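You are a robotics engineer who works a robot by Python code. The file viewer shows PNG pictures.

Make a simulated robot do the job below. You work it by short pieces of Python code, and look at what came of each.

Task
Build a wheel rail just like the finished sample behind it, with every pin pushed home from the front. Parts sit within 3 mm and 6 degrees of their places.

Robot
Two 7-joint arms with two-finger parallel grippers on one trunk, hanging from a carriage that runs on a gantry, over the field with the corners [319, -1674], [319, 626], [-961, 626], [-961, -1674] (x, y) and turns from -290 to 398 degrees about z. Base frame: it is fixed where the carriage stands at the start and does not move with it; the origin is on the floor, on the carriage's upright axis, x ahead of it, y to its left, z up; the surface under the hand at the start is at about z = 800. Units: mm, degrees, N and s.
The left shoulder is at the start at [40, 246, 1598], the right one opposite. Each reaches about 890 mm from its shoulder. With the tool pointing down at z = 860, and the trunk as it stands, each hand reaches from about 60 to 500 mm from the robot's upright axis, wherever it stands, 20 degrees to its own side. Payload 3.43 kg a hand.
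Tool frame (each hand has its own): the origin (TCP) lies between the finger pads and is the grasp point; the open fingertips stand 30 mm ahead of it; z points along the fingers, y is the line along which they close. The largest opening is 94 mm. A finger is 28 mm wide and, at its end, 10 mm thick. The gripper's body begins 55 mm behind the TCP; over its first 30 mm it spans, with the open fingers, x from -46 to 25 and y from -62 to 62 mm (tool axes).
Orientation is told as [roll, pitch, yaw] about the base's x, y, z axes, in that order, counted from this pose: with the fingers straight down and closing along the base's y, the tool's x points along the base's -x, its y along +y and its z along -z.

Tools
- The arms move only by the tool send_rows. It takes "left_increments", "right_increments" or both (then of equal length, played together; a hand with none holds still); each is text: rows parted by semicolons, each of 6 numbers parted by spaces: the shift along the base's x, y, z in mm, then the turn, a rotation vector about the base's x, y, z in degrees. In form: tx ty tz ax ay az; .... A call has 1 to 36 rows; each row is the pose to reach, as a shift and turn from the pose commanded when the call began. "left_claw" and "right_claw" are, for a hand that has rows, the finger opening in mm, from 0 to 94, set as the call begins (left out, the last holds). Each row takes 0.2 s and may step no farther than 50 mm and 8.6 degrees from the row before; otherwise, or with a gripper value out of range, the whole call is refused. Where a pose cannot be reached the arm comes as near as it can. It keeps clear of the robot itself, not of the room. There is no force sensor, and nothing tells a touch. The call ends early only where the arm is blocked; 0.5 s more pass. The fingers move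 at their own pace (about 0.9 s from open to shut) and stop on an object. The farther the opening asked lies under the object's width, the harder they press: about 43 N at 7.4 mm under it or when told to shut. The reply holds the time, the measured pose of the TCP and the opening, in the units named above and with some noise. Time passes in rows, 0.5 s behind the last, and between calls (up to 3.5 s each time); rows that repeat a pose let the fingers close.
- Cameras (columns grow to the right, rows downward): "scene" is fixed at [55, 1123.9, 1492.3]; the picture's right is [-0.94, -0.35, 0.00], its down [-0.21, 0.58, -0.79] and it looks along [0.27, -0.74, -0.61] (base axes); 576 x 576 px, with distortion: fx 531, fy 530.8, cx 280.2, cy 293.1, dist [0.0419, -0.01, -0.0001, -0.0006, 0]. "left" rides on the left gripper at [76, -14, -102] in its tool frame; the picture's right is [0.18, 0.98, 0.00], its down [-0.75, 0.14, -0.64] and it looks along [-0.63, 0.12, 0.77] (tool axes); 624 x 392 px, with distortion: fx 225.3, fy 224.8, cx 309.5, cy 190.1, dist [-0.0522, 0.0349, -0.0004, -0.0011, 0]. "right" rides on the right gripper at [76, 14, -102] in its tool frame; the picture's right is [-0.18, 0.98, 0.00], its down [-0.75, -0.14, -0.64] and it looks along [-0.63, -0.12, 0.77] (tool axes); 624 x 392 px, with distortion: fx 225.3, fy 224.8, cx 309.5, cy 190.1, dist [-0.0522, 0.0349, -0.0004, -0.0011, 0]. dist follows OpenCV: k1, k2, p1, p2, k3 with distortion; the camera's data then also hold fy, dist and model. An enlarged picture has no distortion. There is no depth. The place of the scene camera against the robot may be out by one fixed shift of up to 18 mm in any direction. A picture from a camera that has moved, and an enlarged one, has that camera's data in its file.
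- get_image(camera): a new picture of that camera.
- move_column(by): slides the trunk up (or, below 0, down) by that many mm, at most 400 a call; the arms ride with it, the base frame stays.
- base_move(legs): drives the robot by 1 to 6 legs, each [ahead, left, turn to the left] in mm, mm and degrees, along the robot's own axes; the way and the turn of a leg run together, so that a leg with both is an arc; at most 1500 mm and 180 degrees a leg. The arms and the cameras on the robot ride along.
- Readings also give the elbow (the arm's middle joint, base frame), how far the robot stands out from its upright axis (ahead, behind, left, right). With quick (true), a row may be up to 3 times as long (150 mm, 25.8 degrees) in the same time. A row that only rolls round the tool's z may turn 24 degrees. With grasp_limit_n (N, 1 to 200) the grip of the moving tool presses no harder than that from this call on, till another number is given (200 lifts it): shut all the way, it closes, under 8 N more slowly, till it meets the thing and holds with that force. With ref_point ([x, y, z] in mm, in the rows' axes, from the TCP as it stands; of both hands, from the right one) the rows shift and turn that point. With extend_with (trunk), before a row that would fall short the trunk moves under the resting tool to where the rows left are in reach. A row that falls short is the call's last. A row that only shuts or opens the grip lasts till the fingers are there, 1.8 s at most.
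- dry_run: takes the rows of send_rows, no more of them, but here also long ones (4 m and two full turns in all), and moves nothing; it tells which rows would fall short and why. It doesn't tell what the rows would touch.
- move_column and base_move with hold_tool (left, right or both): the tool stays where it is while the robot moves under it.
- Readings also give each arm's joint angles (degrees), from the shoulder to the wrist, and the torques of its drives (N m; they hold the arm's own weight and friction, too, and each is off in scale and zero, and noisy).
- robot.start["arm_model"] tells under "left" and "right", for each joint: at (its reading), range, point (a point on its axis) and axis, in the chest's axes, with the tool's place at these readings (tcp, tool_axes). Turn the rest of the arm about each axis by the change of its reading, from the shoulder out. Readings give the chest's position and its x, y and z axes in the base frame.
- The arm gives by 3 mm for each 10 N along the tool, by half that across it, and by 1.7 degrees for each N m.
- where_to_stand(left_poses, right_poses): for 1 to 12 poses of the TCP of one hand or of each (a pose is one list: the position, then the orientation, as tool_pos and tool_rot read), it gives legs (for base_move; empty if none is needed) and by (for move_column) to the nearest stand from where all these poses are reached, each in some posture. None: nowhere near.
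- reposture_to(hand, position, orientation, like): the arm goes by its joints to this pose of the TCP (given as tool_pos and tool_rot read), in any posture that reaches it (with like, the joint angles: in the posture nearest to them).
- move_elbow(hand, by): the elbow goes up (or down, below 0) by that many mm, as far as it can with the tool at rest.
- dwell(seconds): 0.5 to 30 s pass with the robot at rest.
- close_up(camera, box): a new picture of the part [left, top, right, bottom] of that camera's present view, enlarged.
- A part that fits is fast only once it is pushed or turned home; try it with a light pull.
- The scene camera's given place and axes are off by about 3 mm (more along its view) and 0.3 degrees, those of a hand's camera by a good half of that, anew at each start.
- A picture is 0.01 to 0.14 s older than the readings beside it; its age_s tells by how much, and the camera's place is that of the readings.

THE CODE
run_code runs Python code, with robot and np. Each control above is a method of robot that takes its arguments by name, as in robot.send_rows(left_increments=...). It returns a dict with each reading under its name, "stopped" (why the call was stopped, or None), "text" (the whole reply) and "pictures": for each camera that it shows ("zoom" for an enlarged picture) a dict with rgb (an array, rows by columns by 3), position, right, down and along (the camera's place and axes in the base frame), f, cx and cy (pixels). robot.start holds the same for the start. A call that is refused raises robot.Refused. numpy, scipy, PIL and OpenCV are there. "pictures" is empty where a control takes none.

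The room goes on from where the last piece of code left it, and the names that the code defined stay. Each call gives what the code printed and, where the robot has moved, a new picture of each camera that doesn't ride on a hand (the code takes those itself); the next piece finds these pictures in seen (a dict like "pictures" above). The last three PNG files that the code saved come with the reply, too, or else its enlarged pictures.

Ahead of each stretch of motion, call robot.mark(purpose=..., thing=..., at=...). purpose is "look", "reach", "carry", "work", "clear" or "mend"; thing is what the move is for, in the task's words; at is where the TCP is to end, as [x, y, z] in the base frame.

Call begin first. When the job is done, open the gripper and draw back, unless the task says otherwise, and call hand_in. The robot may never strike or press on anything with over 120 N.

Request:
begin()

```text
The code runs in /workdir/runs/start0.
time: 0.0
left_tool_pos: [247.0, 304.4, 1124.4]
left_tool_rot: [-0.1, 0.0, -0.1]
left_width: 94.0
left_joint angles: [-30.8, -1.4, 7.0, 129.3, 15.8, -98.9, -22.3]
left_joint torques: [0.54, 1.01, 0.58, 9.49, 0.0, -0.02, -0.01]
left_elbow: [-107.6, 244.2, 1292.5]
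right_tool_pos: [386.3, 60.2, 1102.9]
right_tool_rot: [0.0, 0.1, 0.0]
right_width: 93.8
right_joint angles: [9.5, -7.7, -42.5, 85.9, 5.9, -98.0, 37.2]
right_joint torques: [11.48, -8.9, -0.05, 9.22, 0.2, -0.04, -0.09]
right_elbow: [118.2, -181.8, 1274.2]
trunk travel left (down, up): [-751.0, 30.0]
robot x, y, heading: [-3.2, 1.6, -0.0]
stands out: [441.0, 174.0, 366.0, 311.0]
chest position: [-0.8, 0.5, 1597.8]
chest axes: [[1.0, 0.0, 0.0], [0.0, 1.0, 0.0], [0.0, 0.0, 1.0]]
at 0 s; pictures: scene
```

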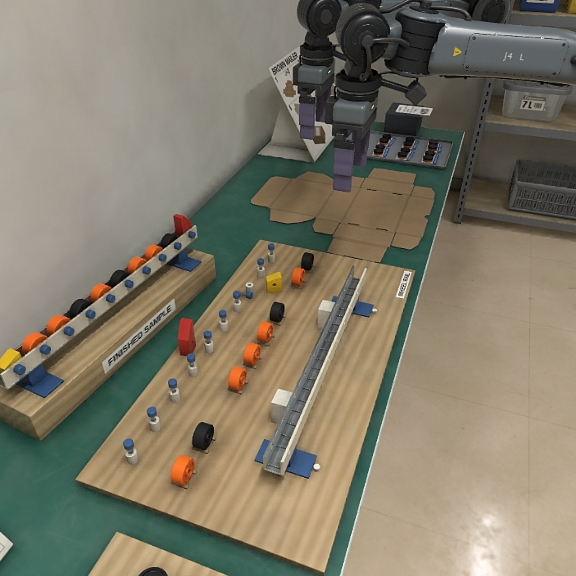

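```python
from PIL import Image
import cv2, json
print(robot.start.keys())
print({k:v for k,v in robot.start['pictures']['scene'].items() if k!='rgb'})
print(robot.start['arm_model'])
def save(p,name,scale=1):
    im=Image.fromarray(p['rgb'] if isinstance(p,dict) else p)
    if scale!=1: im=im.resize((int(im.width*scale),int(im.height*scale)),Image.LANCZOS)
    im.save(name)
r=robot.close_up(camera='scene',box=[0,200,220,420]);print(r['text']); z1=r['pictures']['zoom'];save(z1,'a.png'); print(z1['rgb'].shape,{k:v for k,v in z1.items() if k!='rgb'})
r=robot.close_up(camera='scene',box=[100,320,340,560]); z2=r['pictures']['zoom'];save(z2,'b.png')
r=robot.close_up(camera='scene',box=[190,220,390,420]); z3=r['pictures']['zoom'];save(z3,'c.png')
```

```text
dict_keys(['stopped', 'text', 'time', 'left_tool_pos', 'left_tool_rot', 'left_width', 'left_joint angles', 'left_joint torques', 'left_elbow', 'right_tool_pos', 'right_tool_rot', 'right_width', 'right_joint angles', 'right_joint torques', 'right_elbow', 'trunk travel left (down, up)', 'robot x, y, heading', 'stands out', 'chest position', 'chest axes', 'pictures', 'arm_model'])
{'position': array([  55. , 1123.9, 1492.3]), 'right': array([-0.938 , -0.3467,  0.    ]), 'down': array([-0.2131,  0.5764, -0.7889]), 'along': array([ 0.2735, -0.7399, -0.6146]), 'f': 531.0, 'cx': 280.2, 'cy': 293.1, 'fy': 530.8, 'dist': array([ 0.0419, -0.01  , -0.0001, -0.0006,  0.    ]), 'model': 'radial', 'age_s': 0.08}
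{'left': {'at': [-30.78, -1.38, 7.04, 129.32, 15.78, -98.93, -22.35], 'range': [[-66.0, 170.0], [-23.0, 147.0], [-147.0, 147.0], [2.0, 144.0], [-84.0, 84.0], [-115.0, 115.0], [-172.0, 172.0]], 'point': [[40.0, 173.2, 0.0], [40.0, 246.2, 0.0], [-12.0, 243.7, -87.3], [-106.7, 241.9, -306.9], [175.9, 274.8, -295.5], [247.3, 304.2, -283.4], [247.3, 304.2, -338.4]], 'axis': [[0.0, -1.0, 0.0], [0.8591, 0.0, -0.5118], [0.5116, 0.024, 0.8589], [0.1174, -0.9922, -0.0422], [-0.1435, -0.059, 0.9879], [0.3802, -0.9249, 0.0], [0.0, 0.0, 1.0]], 'slides': [False, False, False, False, False, False, False], 'tcp': [247.3, 304.2, -473.4], 'tool_axes': [[-1.0, 0.0, 0.0], [0.0, 1.0, 0.0], [0.0, 0.0, -1.0]]}, 'right': {'at': [9.48, -7.66, -42.48, 85.85, 5.87, -98.03, 37.21], 'range': [[-66.0, 170.0], [-23.0, 147.0], [-147.0, 147.0], [2.0, 144.0], [-84.0, 84.0], [-115.0, 115.0], [-172.0, 172.0]], 'point': [[40.0, -173.2, 0.0], [40.0, -246.2, 0.0], [56.6, -232.6, -99.3], [117.6, -180.1, -324.6], [325.6, 14.2, -316.2], [387.2, 61.1, -305.3], [387.2, 61.1, -360.3]], 'axis': [[0.0, -1.0, 0.0], [-0.9863, 0.0, -0.1647], [0.1633, 0.1334, -0.9775], [0.6823, -0.7309, 0.0143], [0.1113, 0.0846, -0.9902], [0.6049, -0.7963, 0.0], [0.0001, 0.0001, -1.0]], 'slides': [False, False, False, False, False, False, False], 'tcp': [387.2, 61.1, -495.3], 'tool_axes': [[-1.0, -0.0001, -0.0001], [-0.0001, 1.0, 0.0001], [0.0001, 0.0001, -1.0]]}}
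2.62 times; it has an f, cx and cy of its own
(576, 576, 3) {'position': array([  55. , 1123.9, 1492.3]), 'right': array([-0.938 , -0.3467,  0.    ]), 'down': array([-0.2131,  0.5764, -0.7889]), 'along': array([ 0.2735, -0.7399, -0.6146]), 'f': 1393.2, 'cx': 730.0, 'cy': 243.7, 'age_s': 0.08}
at 0 s; pictures: a.png, b.png, c.png
```

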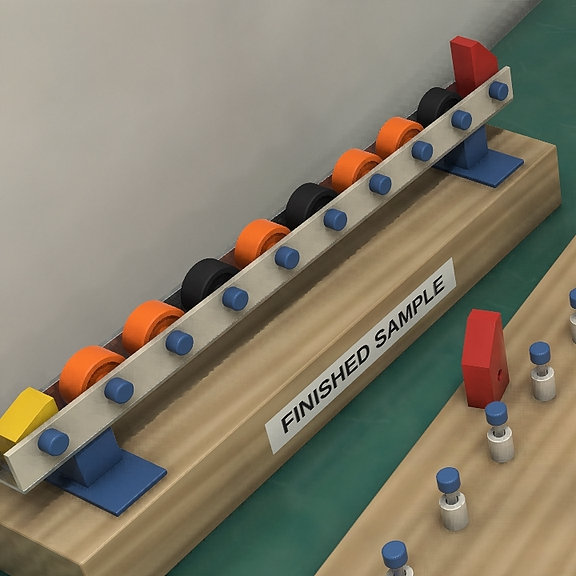

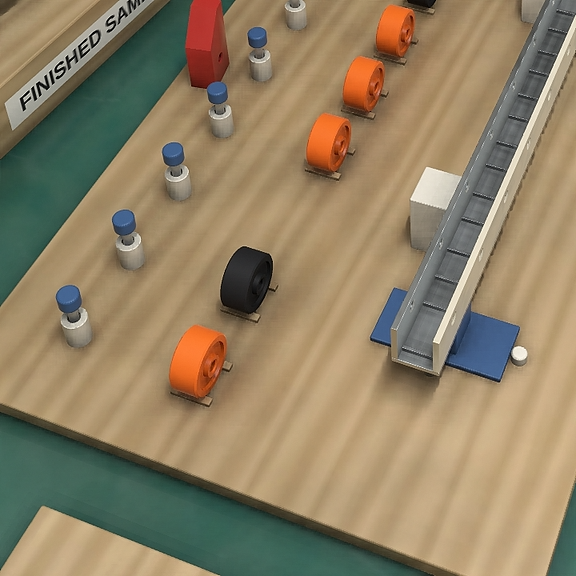

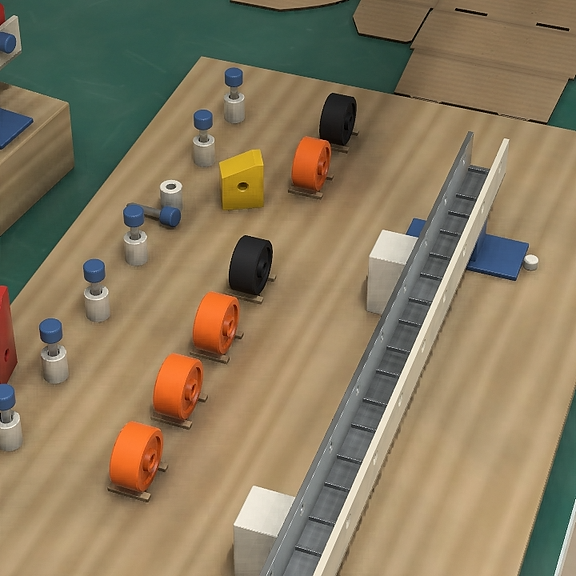

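```python
r=robot.get_image(camera='left'); L0=r['pictures']['left']; save(L0,'a.png',2); print(r['text'],{k:v for k,v in L0.items() if k!='rgb'})
r=robot.get_image(camera='right'); R0=r['pictures']['right']; save(R0,'b.png',2);print({k:v for k,v in R0.items() if k!='rgb'})
S0=robot.start['pictures']['scene']; save(S0,'c.png',2)
```

```text
taken {'position': array([ 170.9,  289.9, 1227.9]), 'right': array([-1.825e-01,  9.832e-01, -4.000e-04]), 'down': array([0.7536, 0.1401, 0.6422]), 'along': array([ 0.6315,  0.1169, -0.7665]), 'f': 225.3, 'cx': 309.5, 'cy': 190.1, 'fy': 224.8, 'dist': array([-0.0522,  0.0349, -0.0004, -0.0011,  0.    ]), 'model': 'radial', 'age_s': 0.031}
{'position': array([ 311.3,   75.3, 1206.7]), 'right': array([1.842e-01, 9.829e-01, 4.000e-04]), 'down': array([ 0.755 , -0.1417,  0.6403]), 'along': array([ 0.6294, -0.1177, -0.7682]), 'f': 225.3, 'cx': 309.5, 'cy': 190.1, 'fy': 224.8, 'dist': array([-0.0522,  0.0349, -0.0004, -0.0011,  0.    ]), 'model': 'radial', 'age_s': 0.044}
at 0 s; pictures: a.png, b.png, c.png
```

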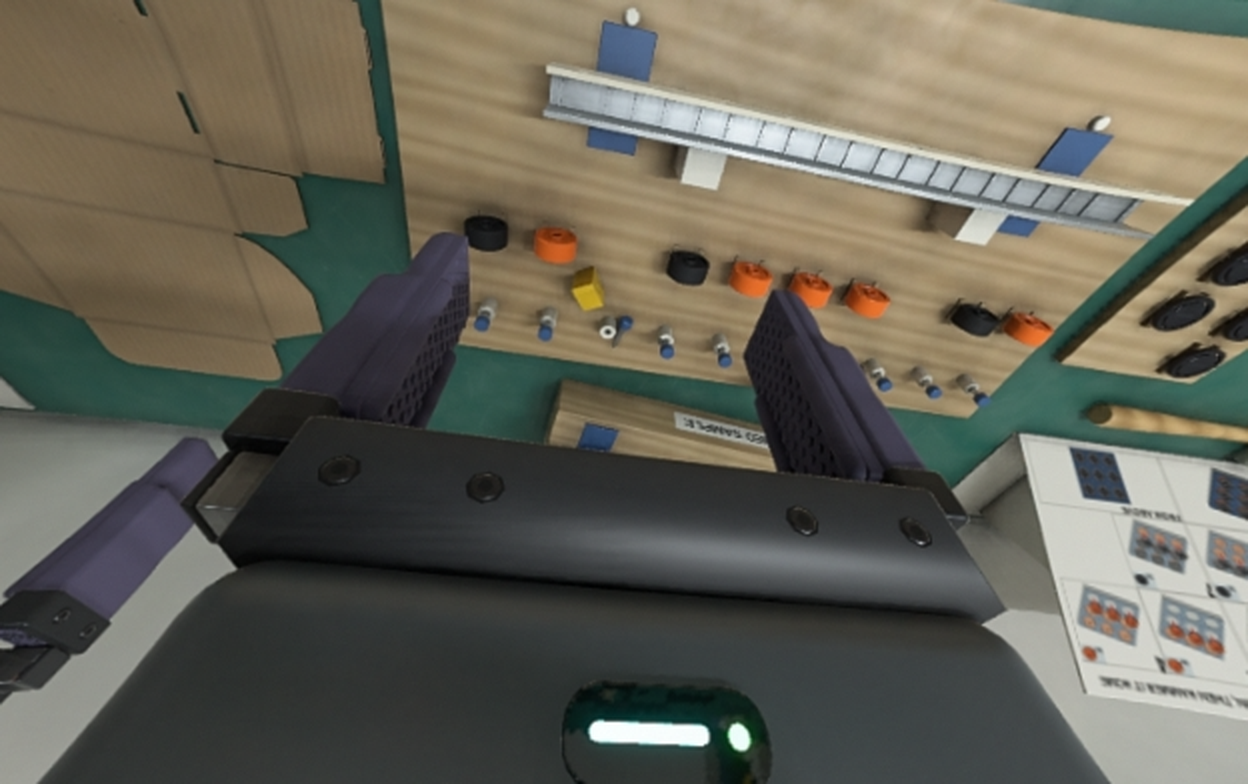

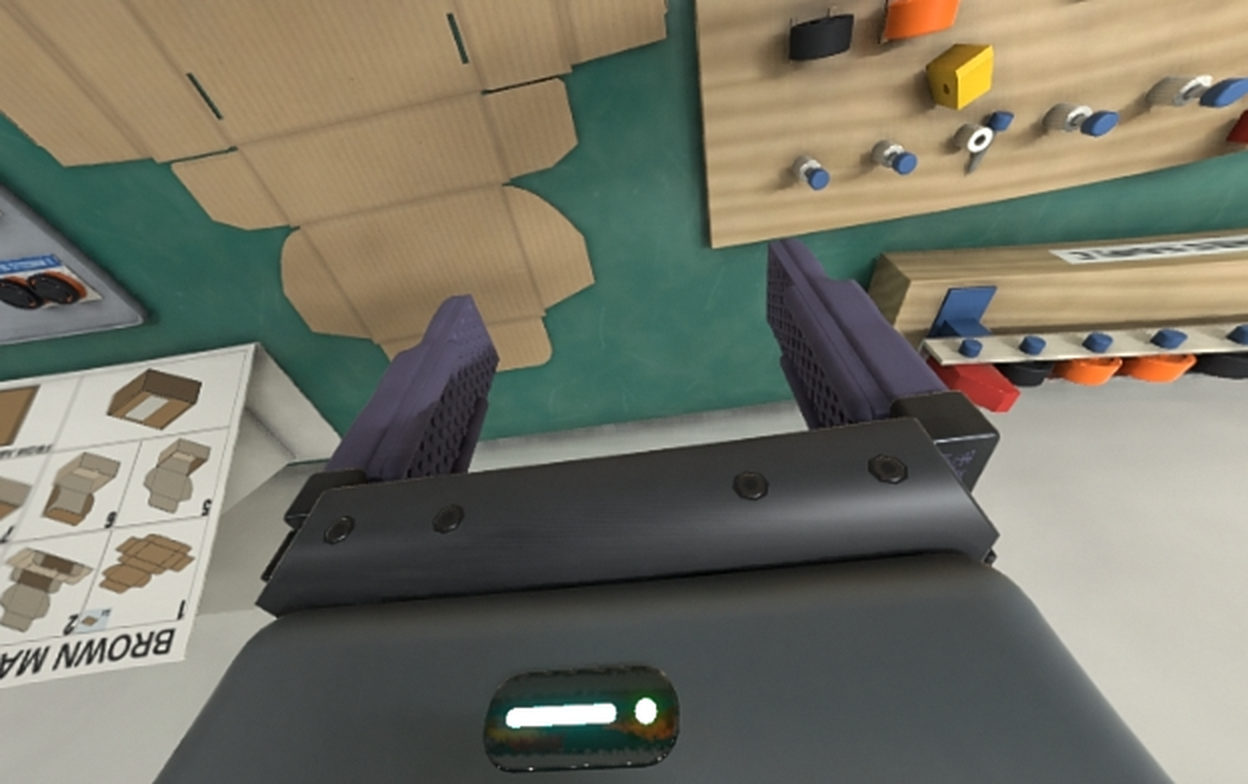

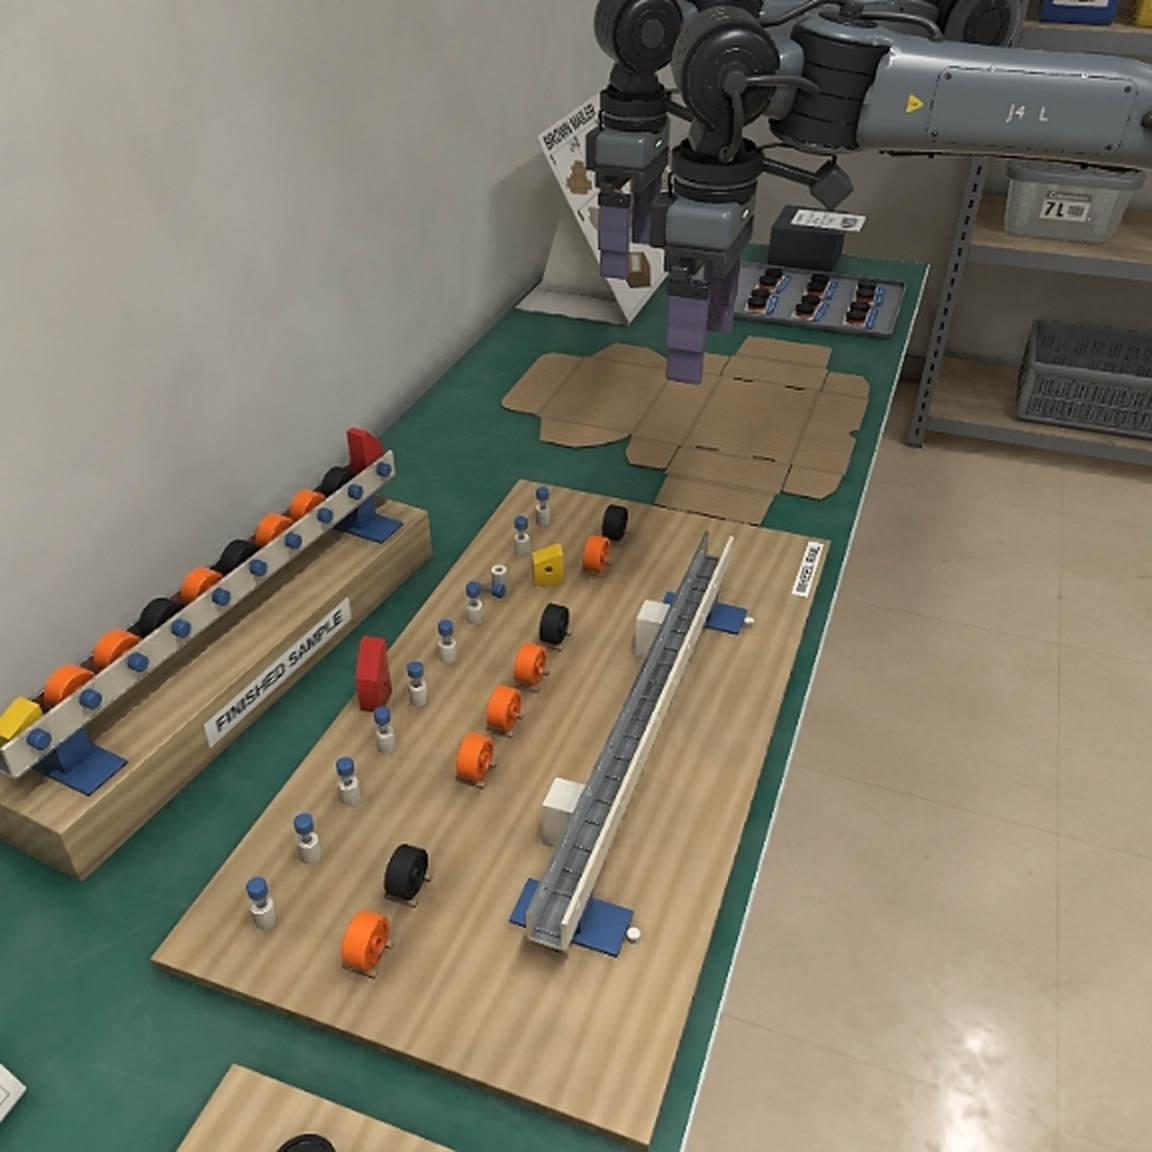

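```python
def zoom(cam,box,name=None,scale=1):
    r=robot.close_up(camera=cam,box=[int(b) for b in box]); z=r['pictures']['zoom']
    if name: save(z,name,scale)
    return z
zl1=zoom('left',[220,0,400,180],'a.png',1.5); print(zl1['rgb'].shape,{k:v for k,v in zl1.items() if k!='rgb'})
zl2=zoom('left',[420,40,610,220],'b.png',1.5)
zr1=zoom('right',[380,0,624,220],'c.png',1.5)
```

```text
(388, 624, 3) {'position': array([ 170.9,  289.9, 1227.9]), 'right': array([-1.825e-01,  9.832e-01, -4.000e-04]), 'down': array([0.7536, 0.1401, 0.6422]), 'along': array([ 0.6315,  0.1169, -0.7665]), 'f': 475.6, 'cx': 310.1, 'cy': 409.6, 'age_s': 0.031}
at 0 s; pictures: a.png, b.png, c.png
```

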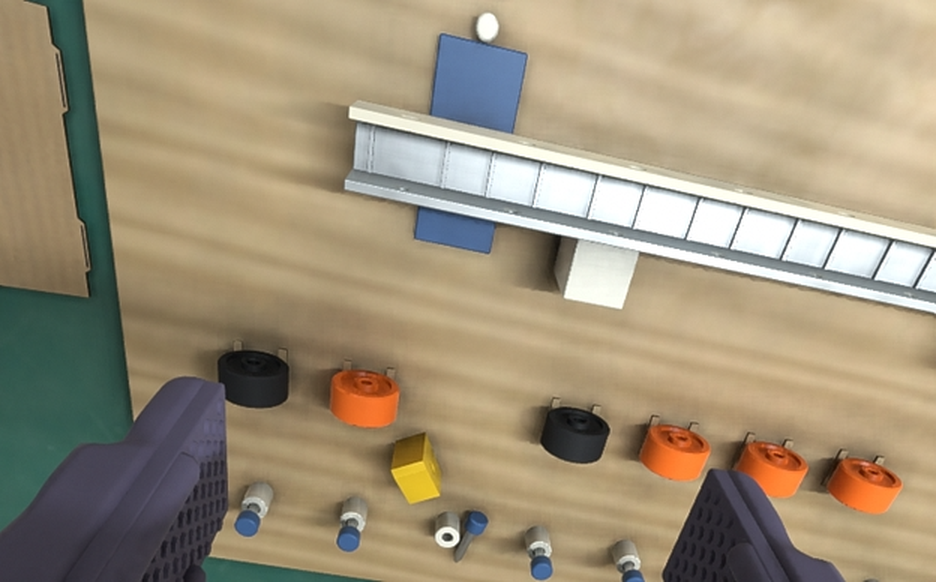

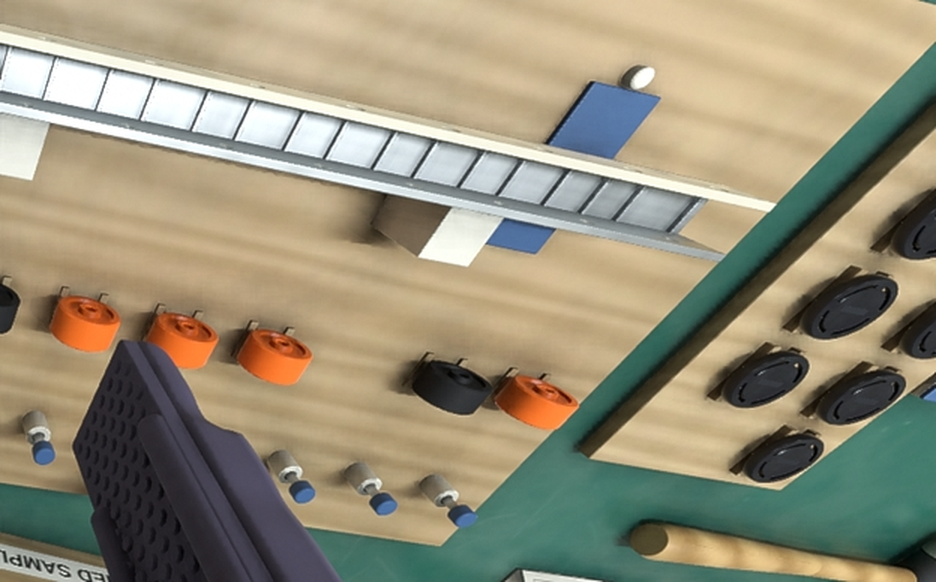

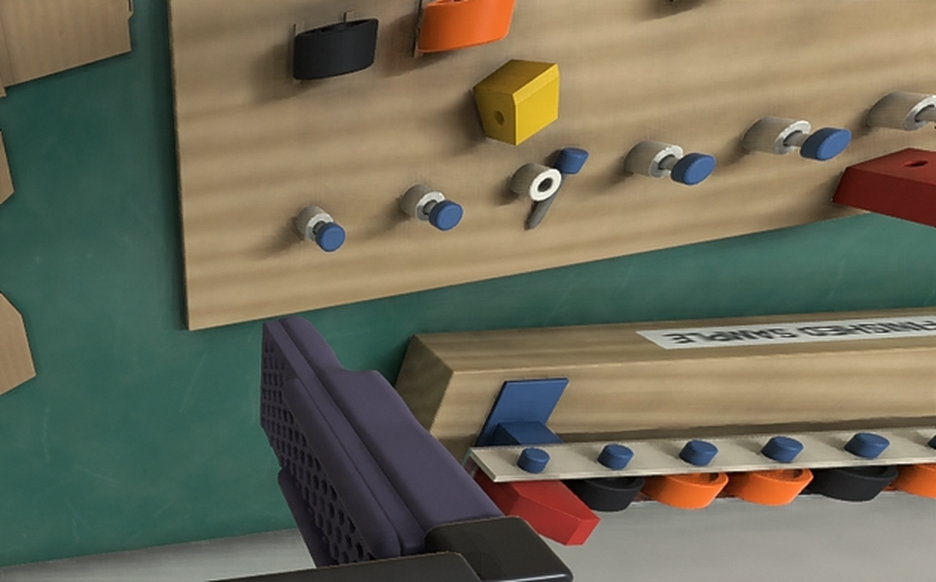

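```python
zs1=zoom('scene',[0,320,96,416],'a.png',1.5)
zs2=zoom('scene',[130,200,226,296],'b.png',1.5)
zs3=zoom('scene',[240,395,336,491],'c.png',1.5)
```

```text
at 0 s; pictures: a.png, b.png, c.png
```

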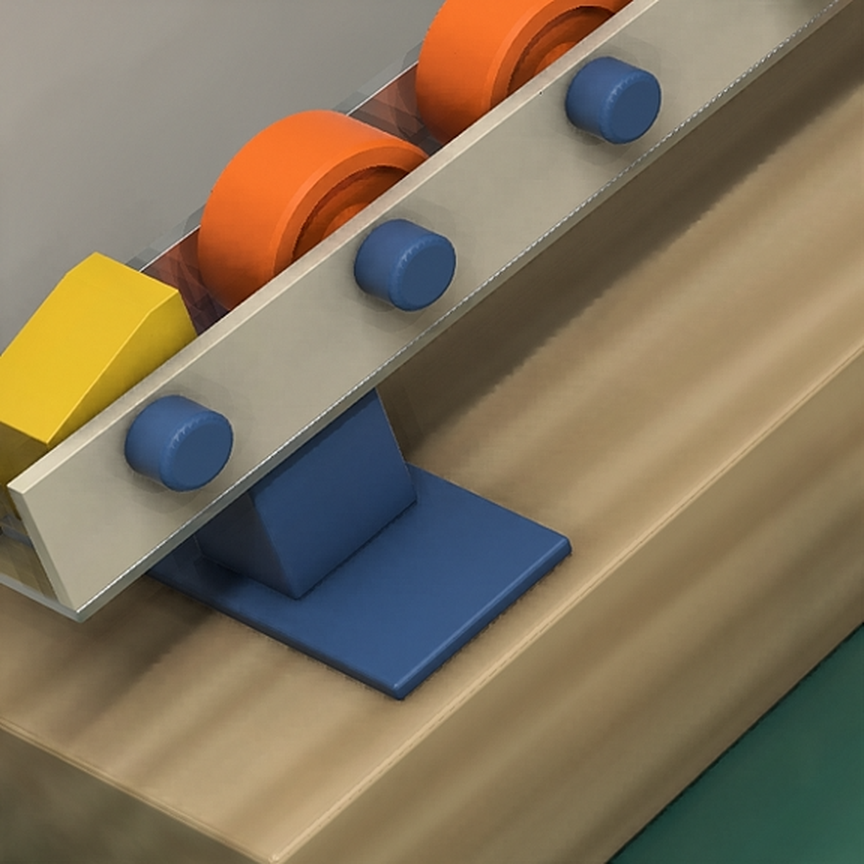

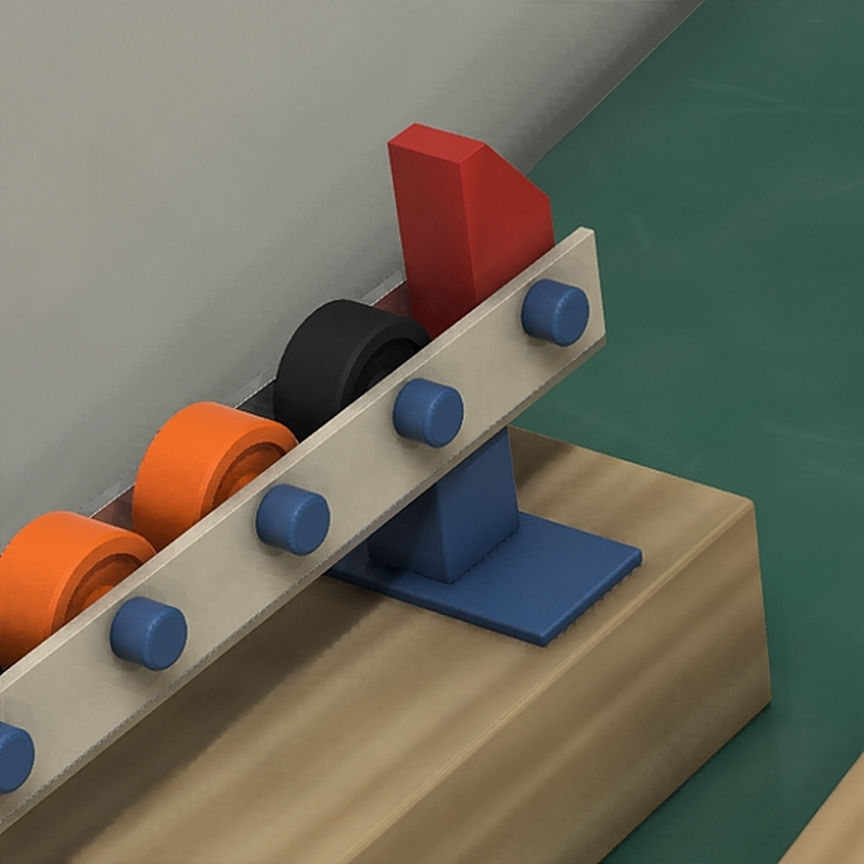

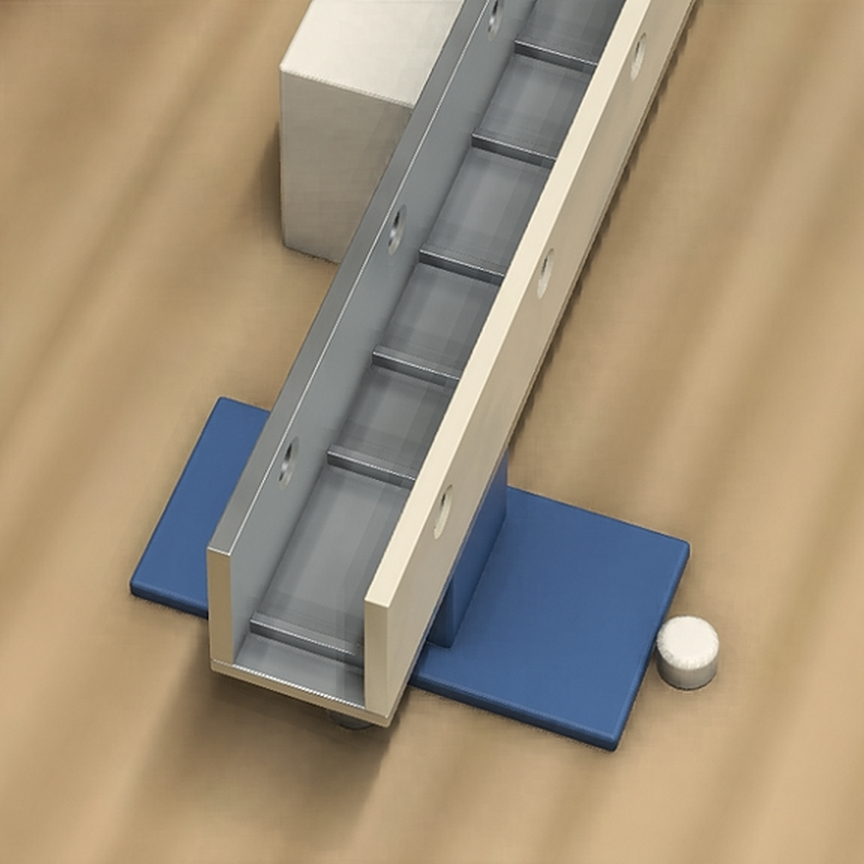

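```python
zs4=zoom('scene',[225,235,321,331],'a.png',1.5)
zs5=zoom('scene',[145,305,241,401],'b.png',1.5)
zs6=zoom('scene',[300,255,396,351],'c.png',1.5)
```

```text
at 0 s; pictures: a.png, b.png, c.png
```

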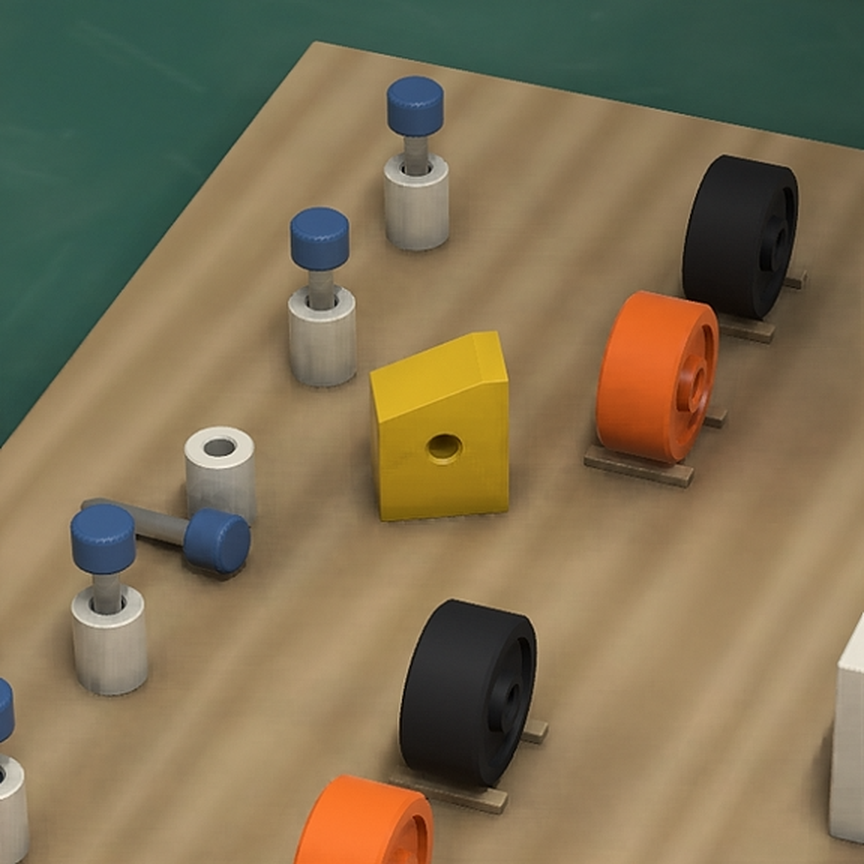

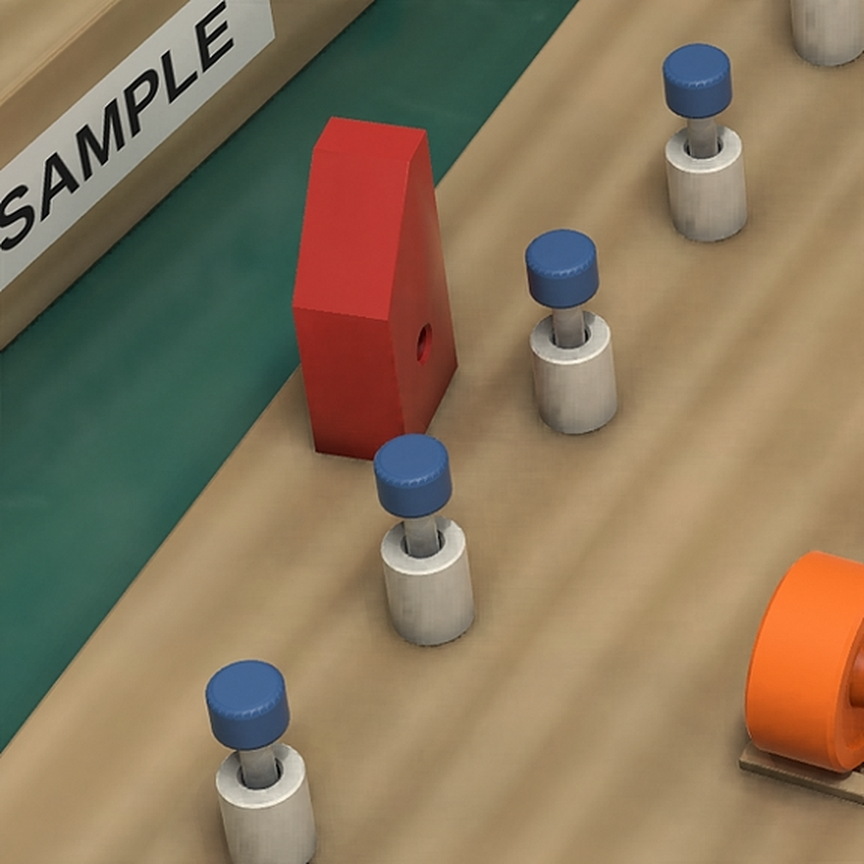

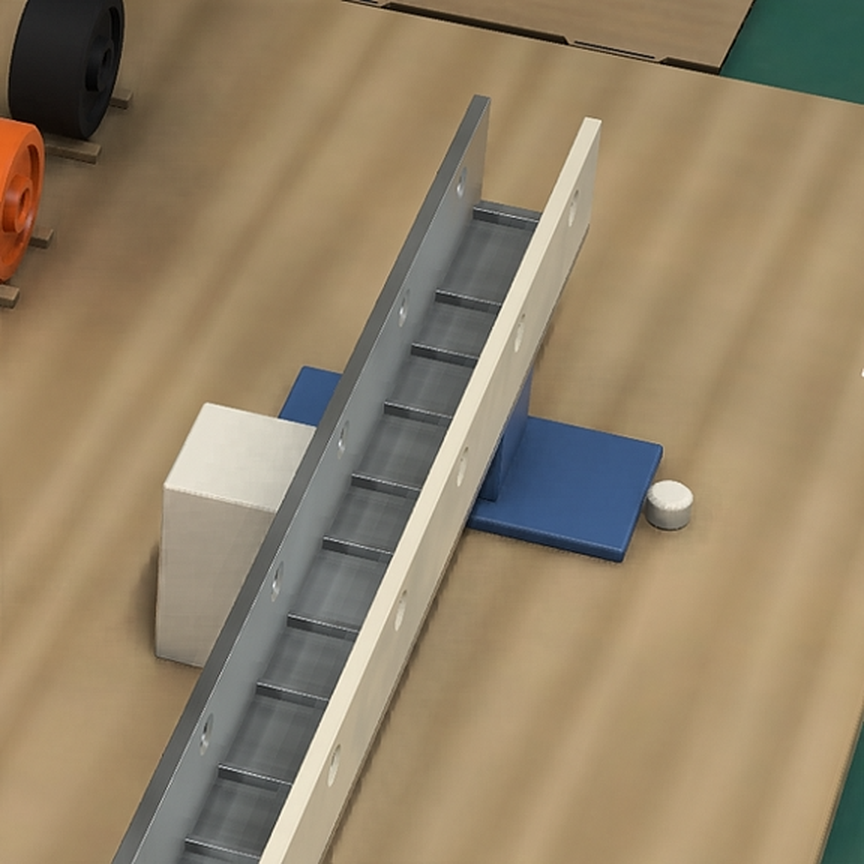

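```python
zl3=zoom('left',[265,0,369,65],'a.png',2)
zl4=zoom('left',[500,55,604,120],'b.png',2)
zl5=zoom('left',[228,108,332,173],'c.png',2)
for z in (zl3,zl4,zl5,zs1,zs3): print(z['rgb'].shape,z['f'],z['cx'],z['cy'])
```

```text
(388, 624, 3) 1301.0 266.5 1121.2
(388, 624, 3) 1279.8 -1065.3 781.1
(388, 624, 3) 1326.2 487.5 489.5
(576, 576, 3) 3203.9 1675.1 -160.9
(576, 576, 3) 3190.3 241.0 -609.2
at 0 s; pictures: a.png, b.png, c.png
```

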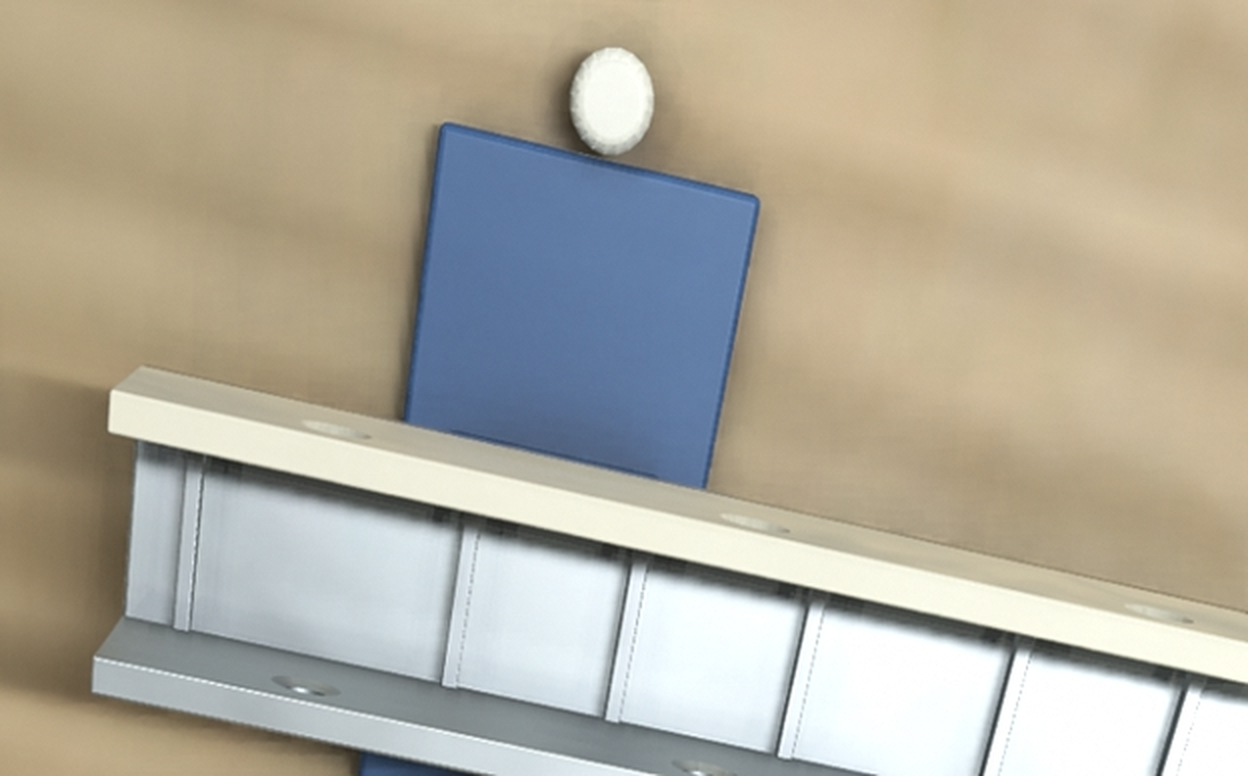

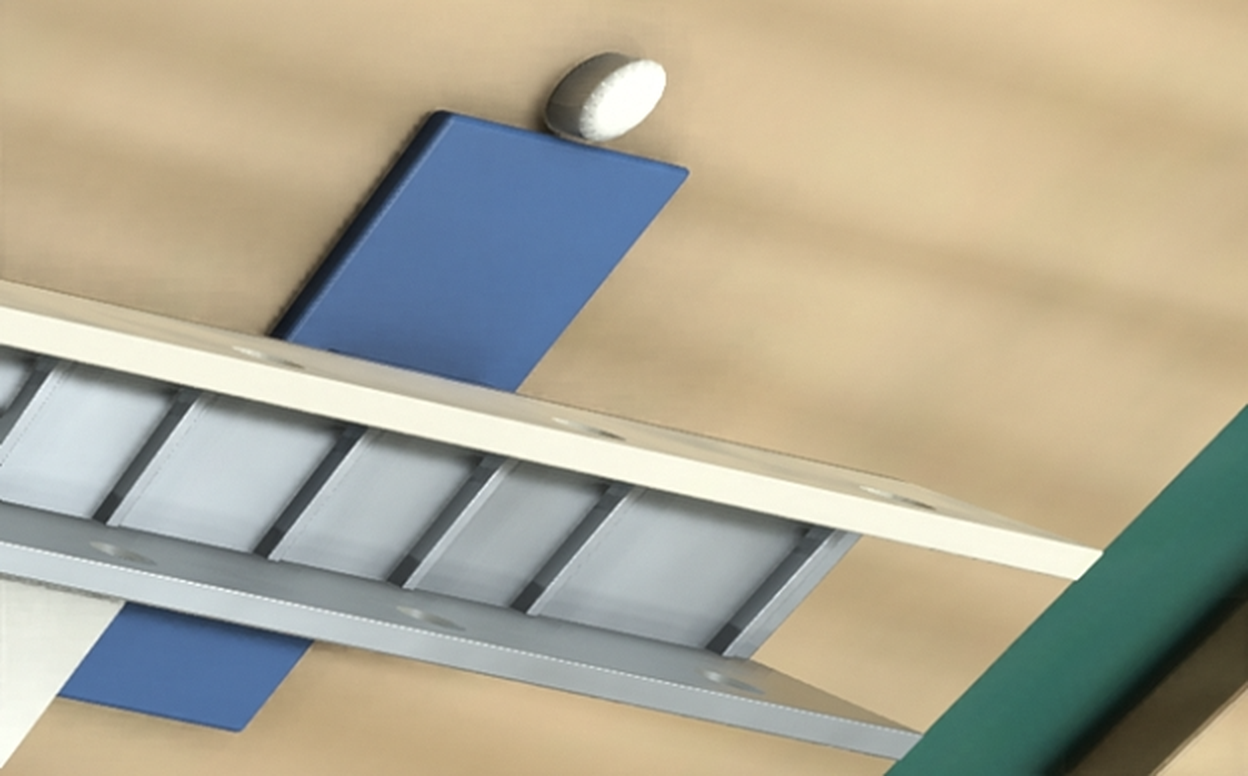

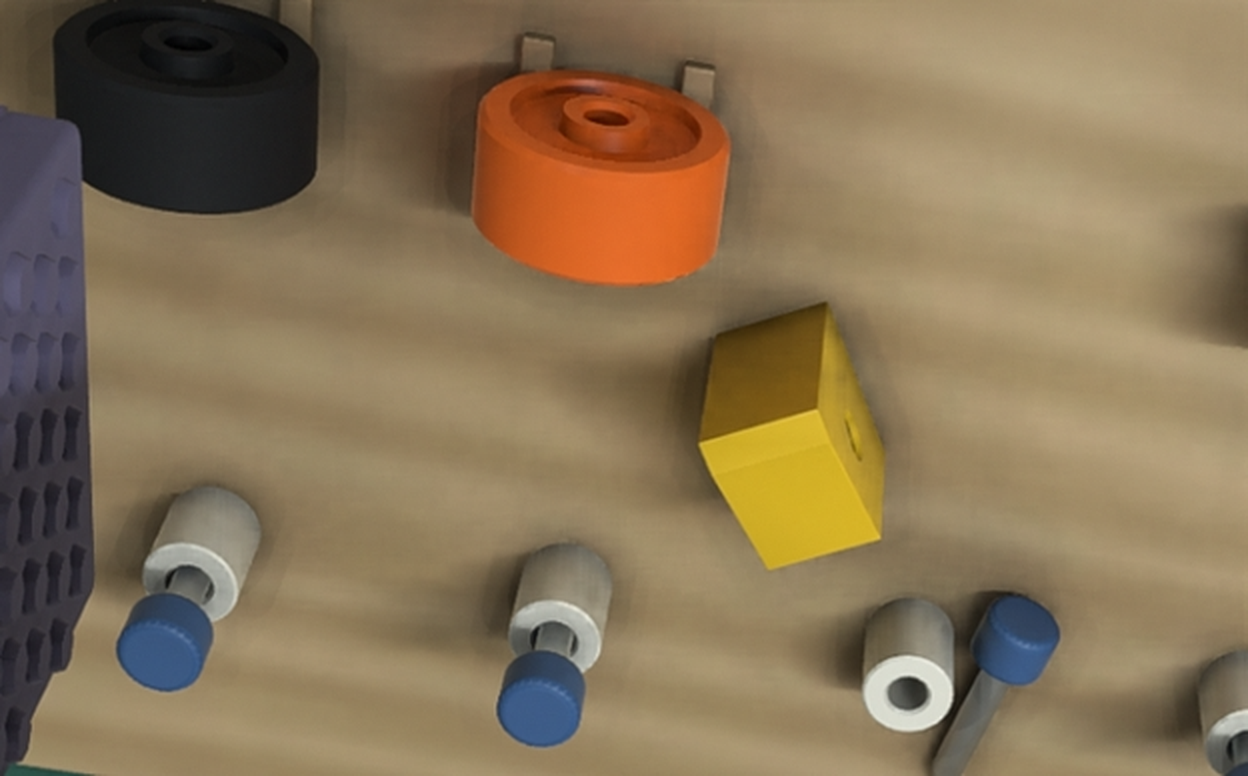

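```python
zr2=zoom('right',[390,35,494,100],'a.png',2)
zr3=zoom('right',[455,15,559,80],'b.png',2)
zr4=zoom('right',[440,135,544,205],'c.png',2)
from scipy.spatial.transform import Rotation as Rot
from scipy.optimize import least_squares
def Rc(p): 
    M=np.array([p['right'],p['down'],p['along']]).T
    U,_,Vt=np.linalg.svd(M); return U@Vt
def dirc(p,u,v):
    if 'dist' in p and p.get('dist') is not None:
        K=np.array([[p['f'],0,p['cx']],[0,p['fy'],p['cy']],[0,0,1]])
        x,y=cv2.undistortPointsIter(np.array([[[u,v]]],float),K,p['dist'],None,None,(3,50,1e-9))[0,0]
    else: x,y=(u-p['cx'])/p['f'],(v-p['cy'])/p['f']
    return np.array([x,y,1.])
def ray(p,u,v,s=1):
    u=(u+.5)/s-.5; v=(v+.5)/s-.5
    d=Rc(p)@dirc(p,u,v); return np.array(p['position'],float),d/np.linalg.norm(d)
def proj(p,X,s=1):
    X=np.atleast_2d(X); c=(X-p['position'])@Rc(p); x=c[:,0]/c[:,2]; y=c[:,1]/c[:,2]
    fy=p.get('fy',p['f'])
    if p.get('dist') is not None:
        k1,k2,p1,p2,k3=p['dist']; r2=x*x+y*y; g=1+k1*r2+k2*r2*r2+k3*r2**3
        x,y=x*g+2*p1*x*y+p2*(r2+2*x*x), y*g+p1*(r2+2*y*y)+2*p2*x*y
    uv=np.c_[x*p['f']+p['cx'],y*fy+p['cy']]
    return (uv+.5)*s-.5
def tri(rs):
    A=np.zeros((3,3));b=np.zeros(3)
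    for o,d in rs:
        M=np.eye(3)-np.outer(d,d);A+=M;b+=M@o
    X=np.linalg.solve(A,b)
    return X,[float(np.linalg.norm(np.cross(X-o,d))) for o,d in rs]
def onz(r,z): o,d=r; return o+d*(z-o[2])/d[2]
def onplane(r,n,c): o,d=r; n=np.array(n); return o+d*((np.array(c)-o)@n)/(d@n)
np.set_printoptions(precision=2,suppress=True)
for n,obs in dict(
 peg1=[(zl3,612,101,2),(zs6,670,497,1.5)],
 peg2=[(zl4,623,100,2),(zs3,688,643,1.5)],
 fw_end1_out=[(zl3,111,391,2),(zs6,601,120,1.5)],
 fw_end1_in=[(zl3,109,431,2),(zs6,585,117,1.5)],
 bw_end1_in=[(zl3,94,657,2),(zs6,490,98,1.5)],
 bw_end1_out=[(zl3,93,692,2),(zs6,475,95,1.5)],
 fw_end2_out=[(zl4,1103,551,2),(zs3,387,606,1.5)],
 fw_end2_in=[(zl4,1075,580,2),(zs3,365,600,1.5)],
 bw_end2_in=[(zl4,922,736,2),(zs3,229,552,1.5)],
 bw_end2_out=[(zl4,898,760,2),(zs3,207,546,1.5)],
 sock=[(zl5,908,692,2),(zs4,219,446,1.5)],
 pin0=[(zl5,161,655,2),(zs4,415,93,1.5)],
 pin1=[(zl5,539,711,2),(zs4,319,226,1.5)],
 yel=[(zl5,819,410,2),(zs4,508,380,1.5)],
).items():
    print(n,*tri([ray(*o) for o in obs]))
```

```text
peg1 [166.76 299.07 817.45] [5.97244760161291, 5.972447601612857]
peg2 [167.76 680.77 821.96] [4.814939724421922, 4.814939724421906]
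fw_end1_out [200.27 248.66 878.21] [6.286767967230219, 6.286767967230163]
fw_end1_in [203.89 248.77 878.31] [6.314306919702736, 6.3143069197027675]
bw_end1_in [225.56 249.01 878.89] [6.442187894180942, 6.442187894180887]
bw_end1_out [229.01 249.22 879.11] [6.501074385347327, 6.501074385347391]
fw_end2_out [201.28 729.72 882.36] [4.53018778642489, 4.530187786425004]
fw_end2_in [204.92 729.78 882.28] [4.738477431037094, 4.738477431037103]
bw_end2_in [226.62 729.09 882.64] [4.6394583899610815, 4.6394583899611375]
bw_end2_out [230.13 729.14 882.51] [4.648444649813524, 4.648444649813572]
sock [422.7  325.87 837.21] [6.0832909048727135, 6.08329090487265]
pin0 [421.79 203.47 860.09] [6.775779523182748, 6.7757795231827425]
pin1 [422.37 264.54 859.41] [6.4880406841828115, 6.488040684182749]
yel [361.75 301.96 854.76] [6.5207666570267, 6.520766657026382]
at 0 s; pictures: a.png, b.png, c.png
```

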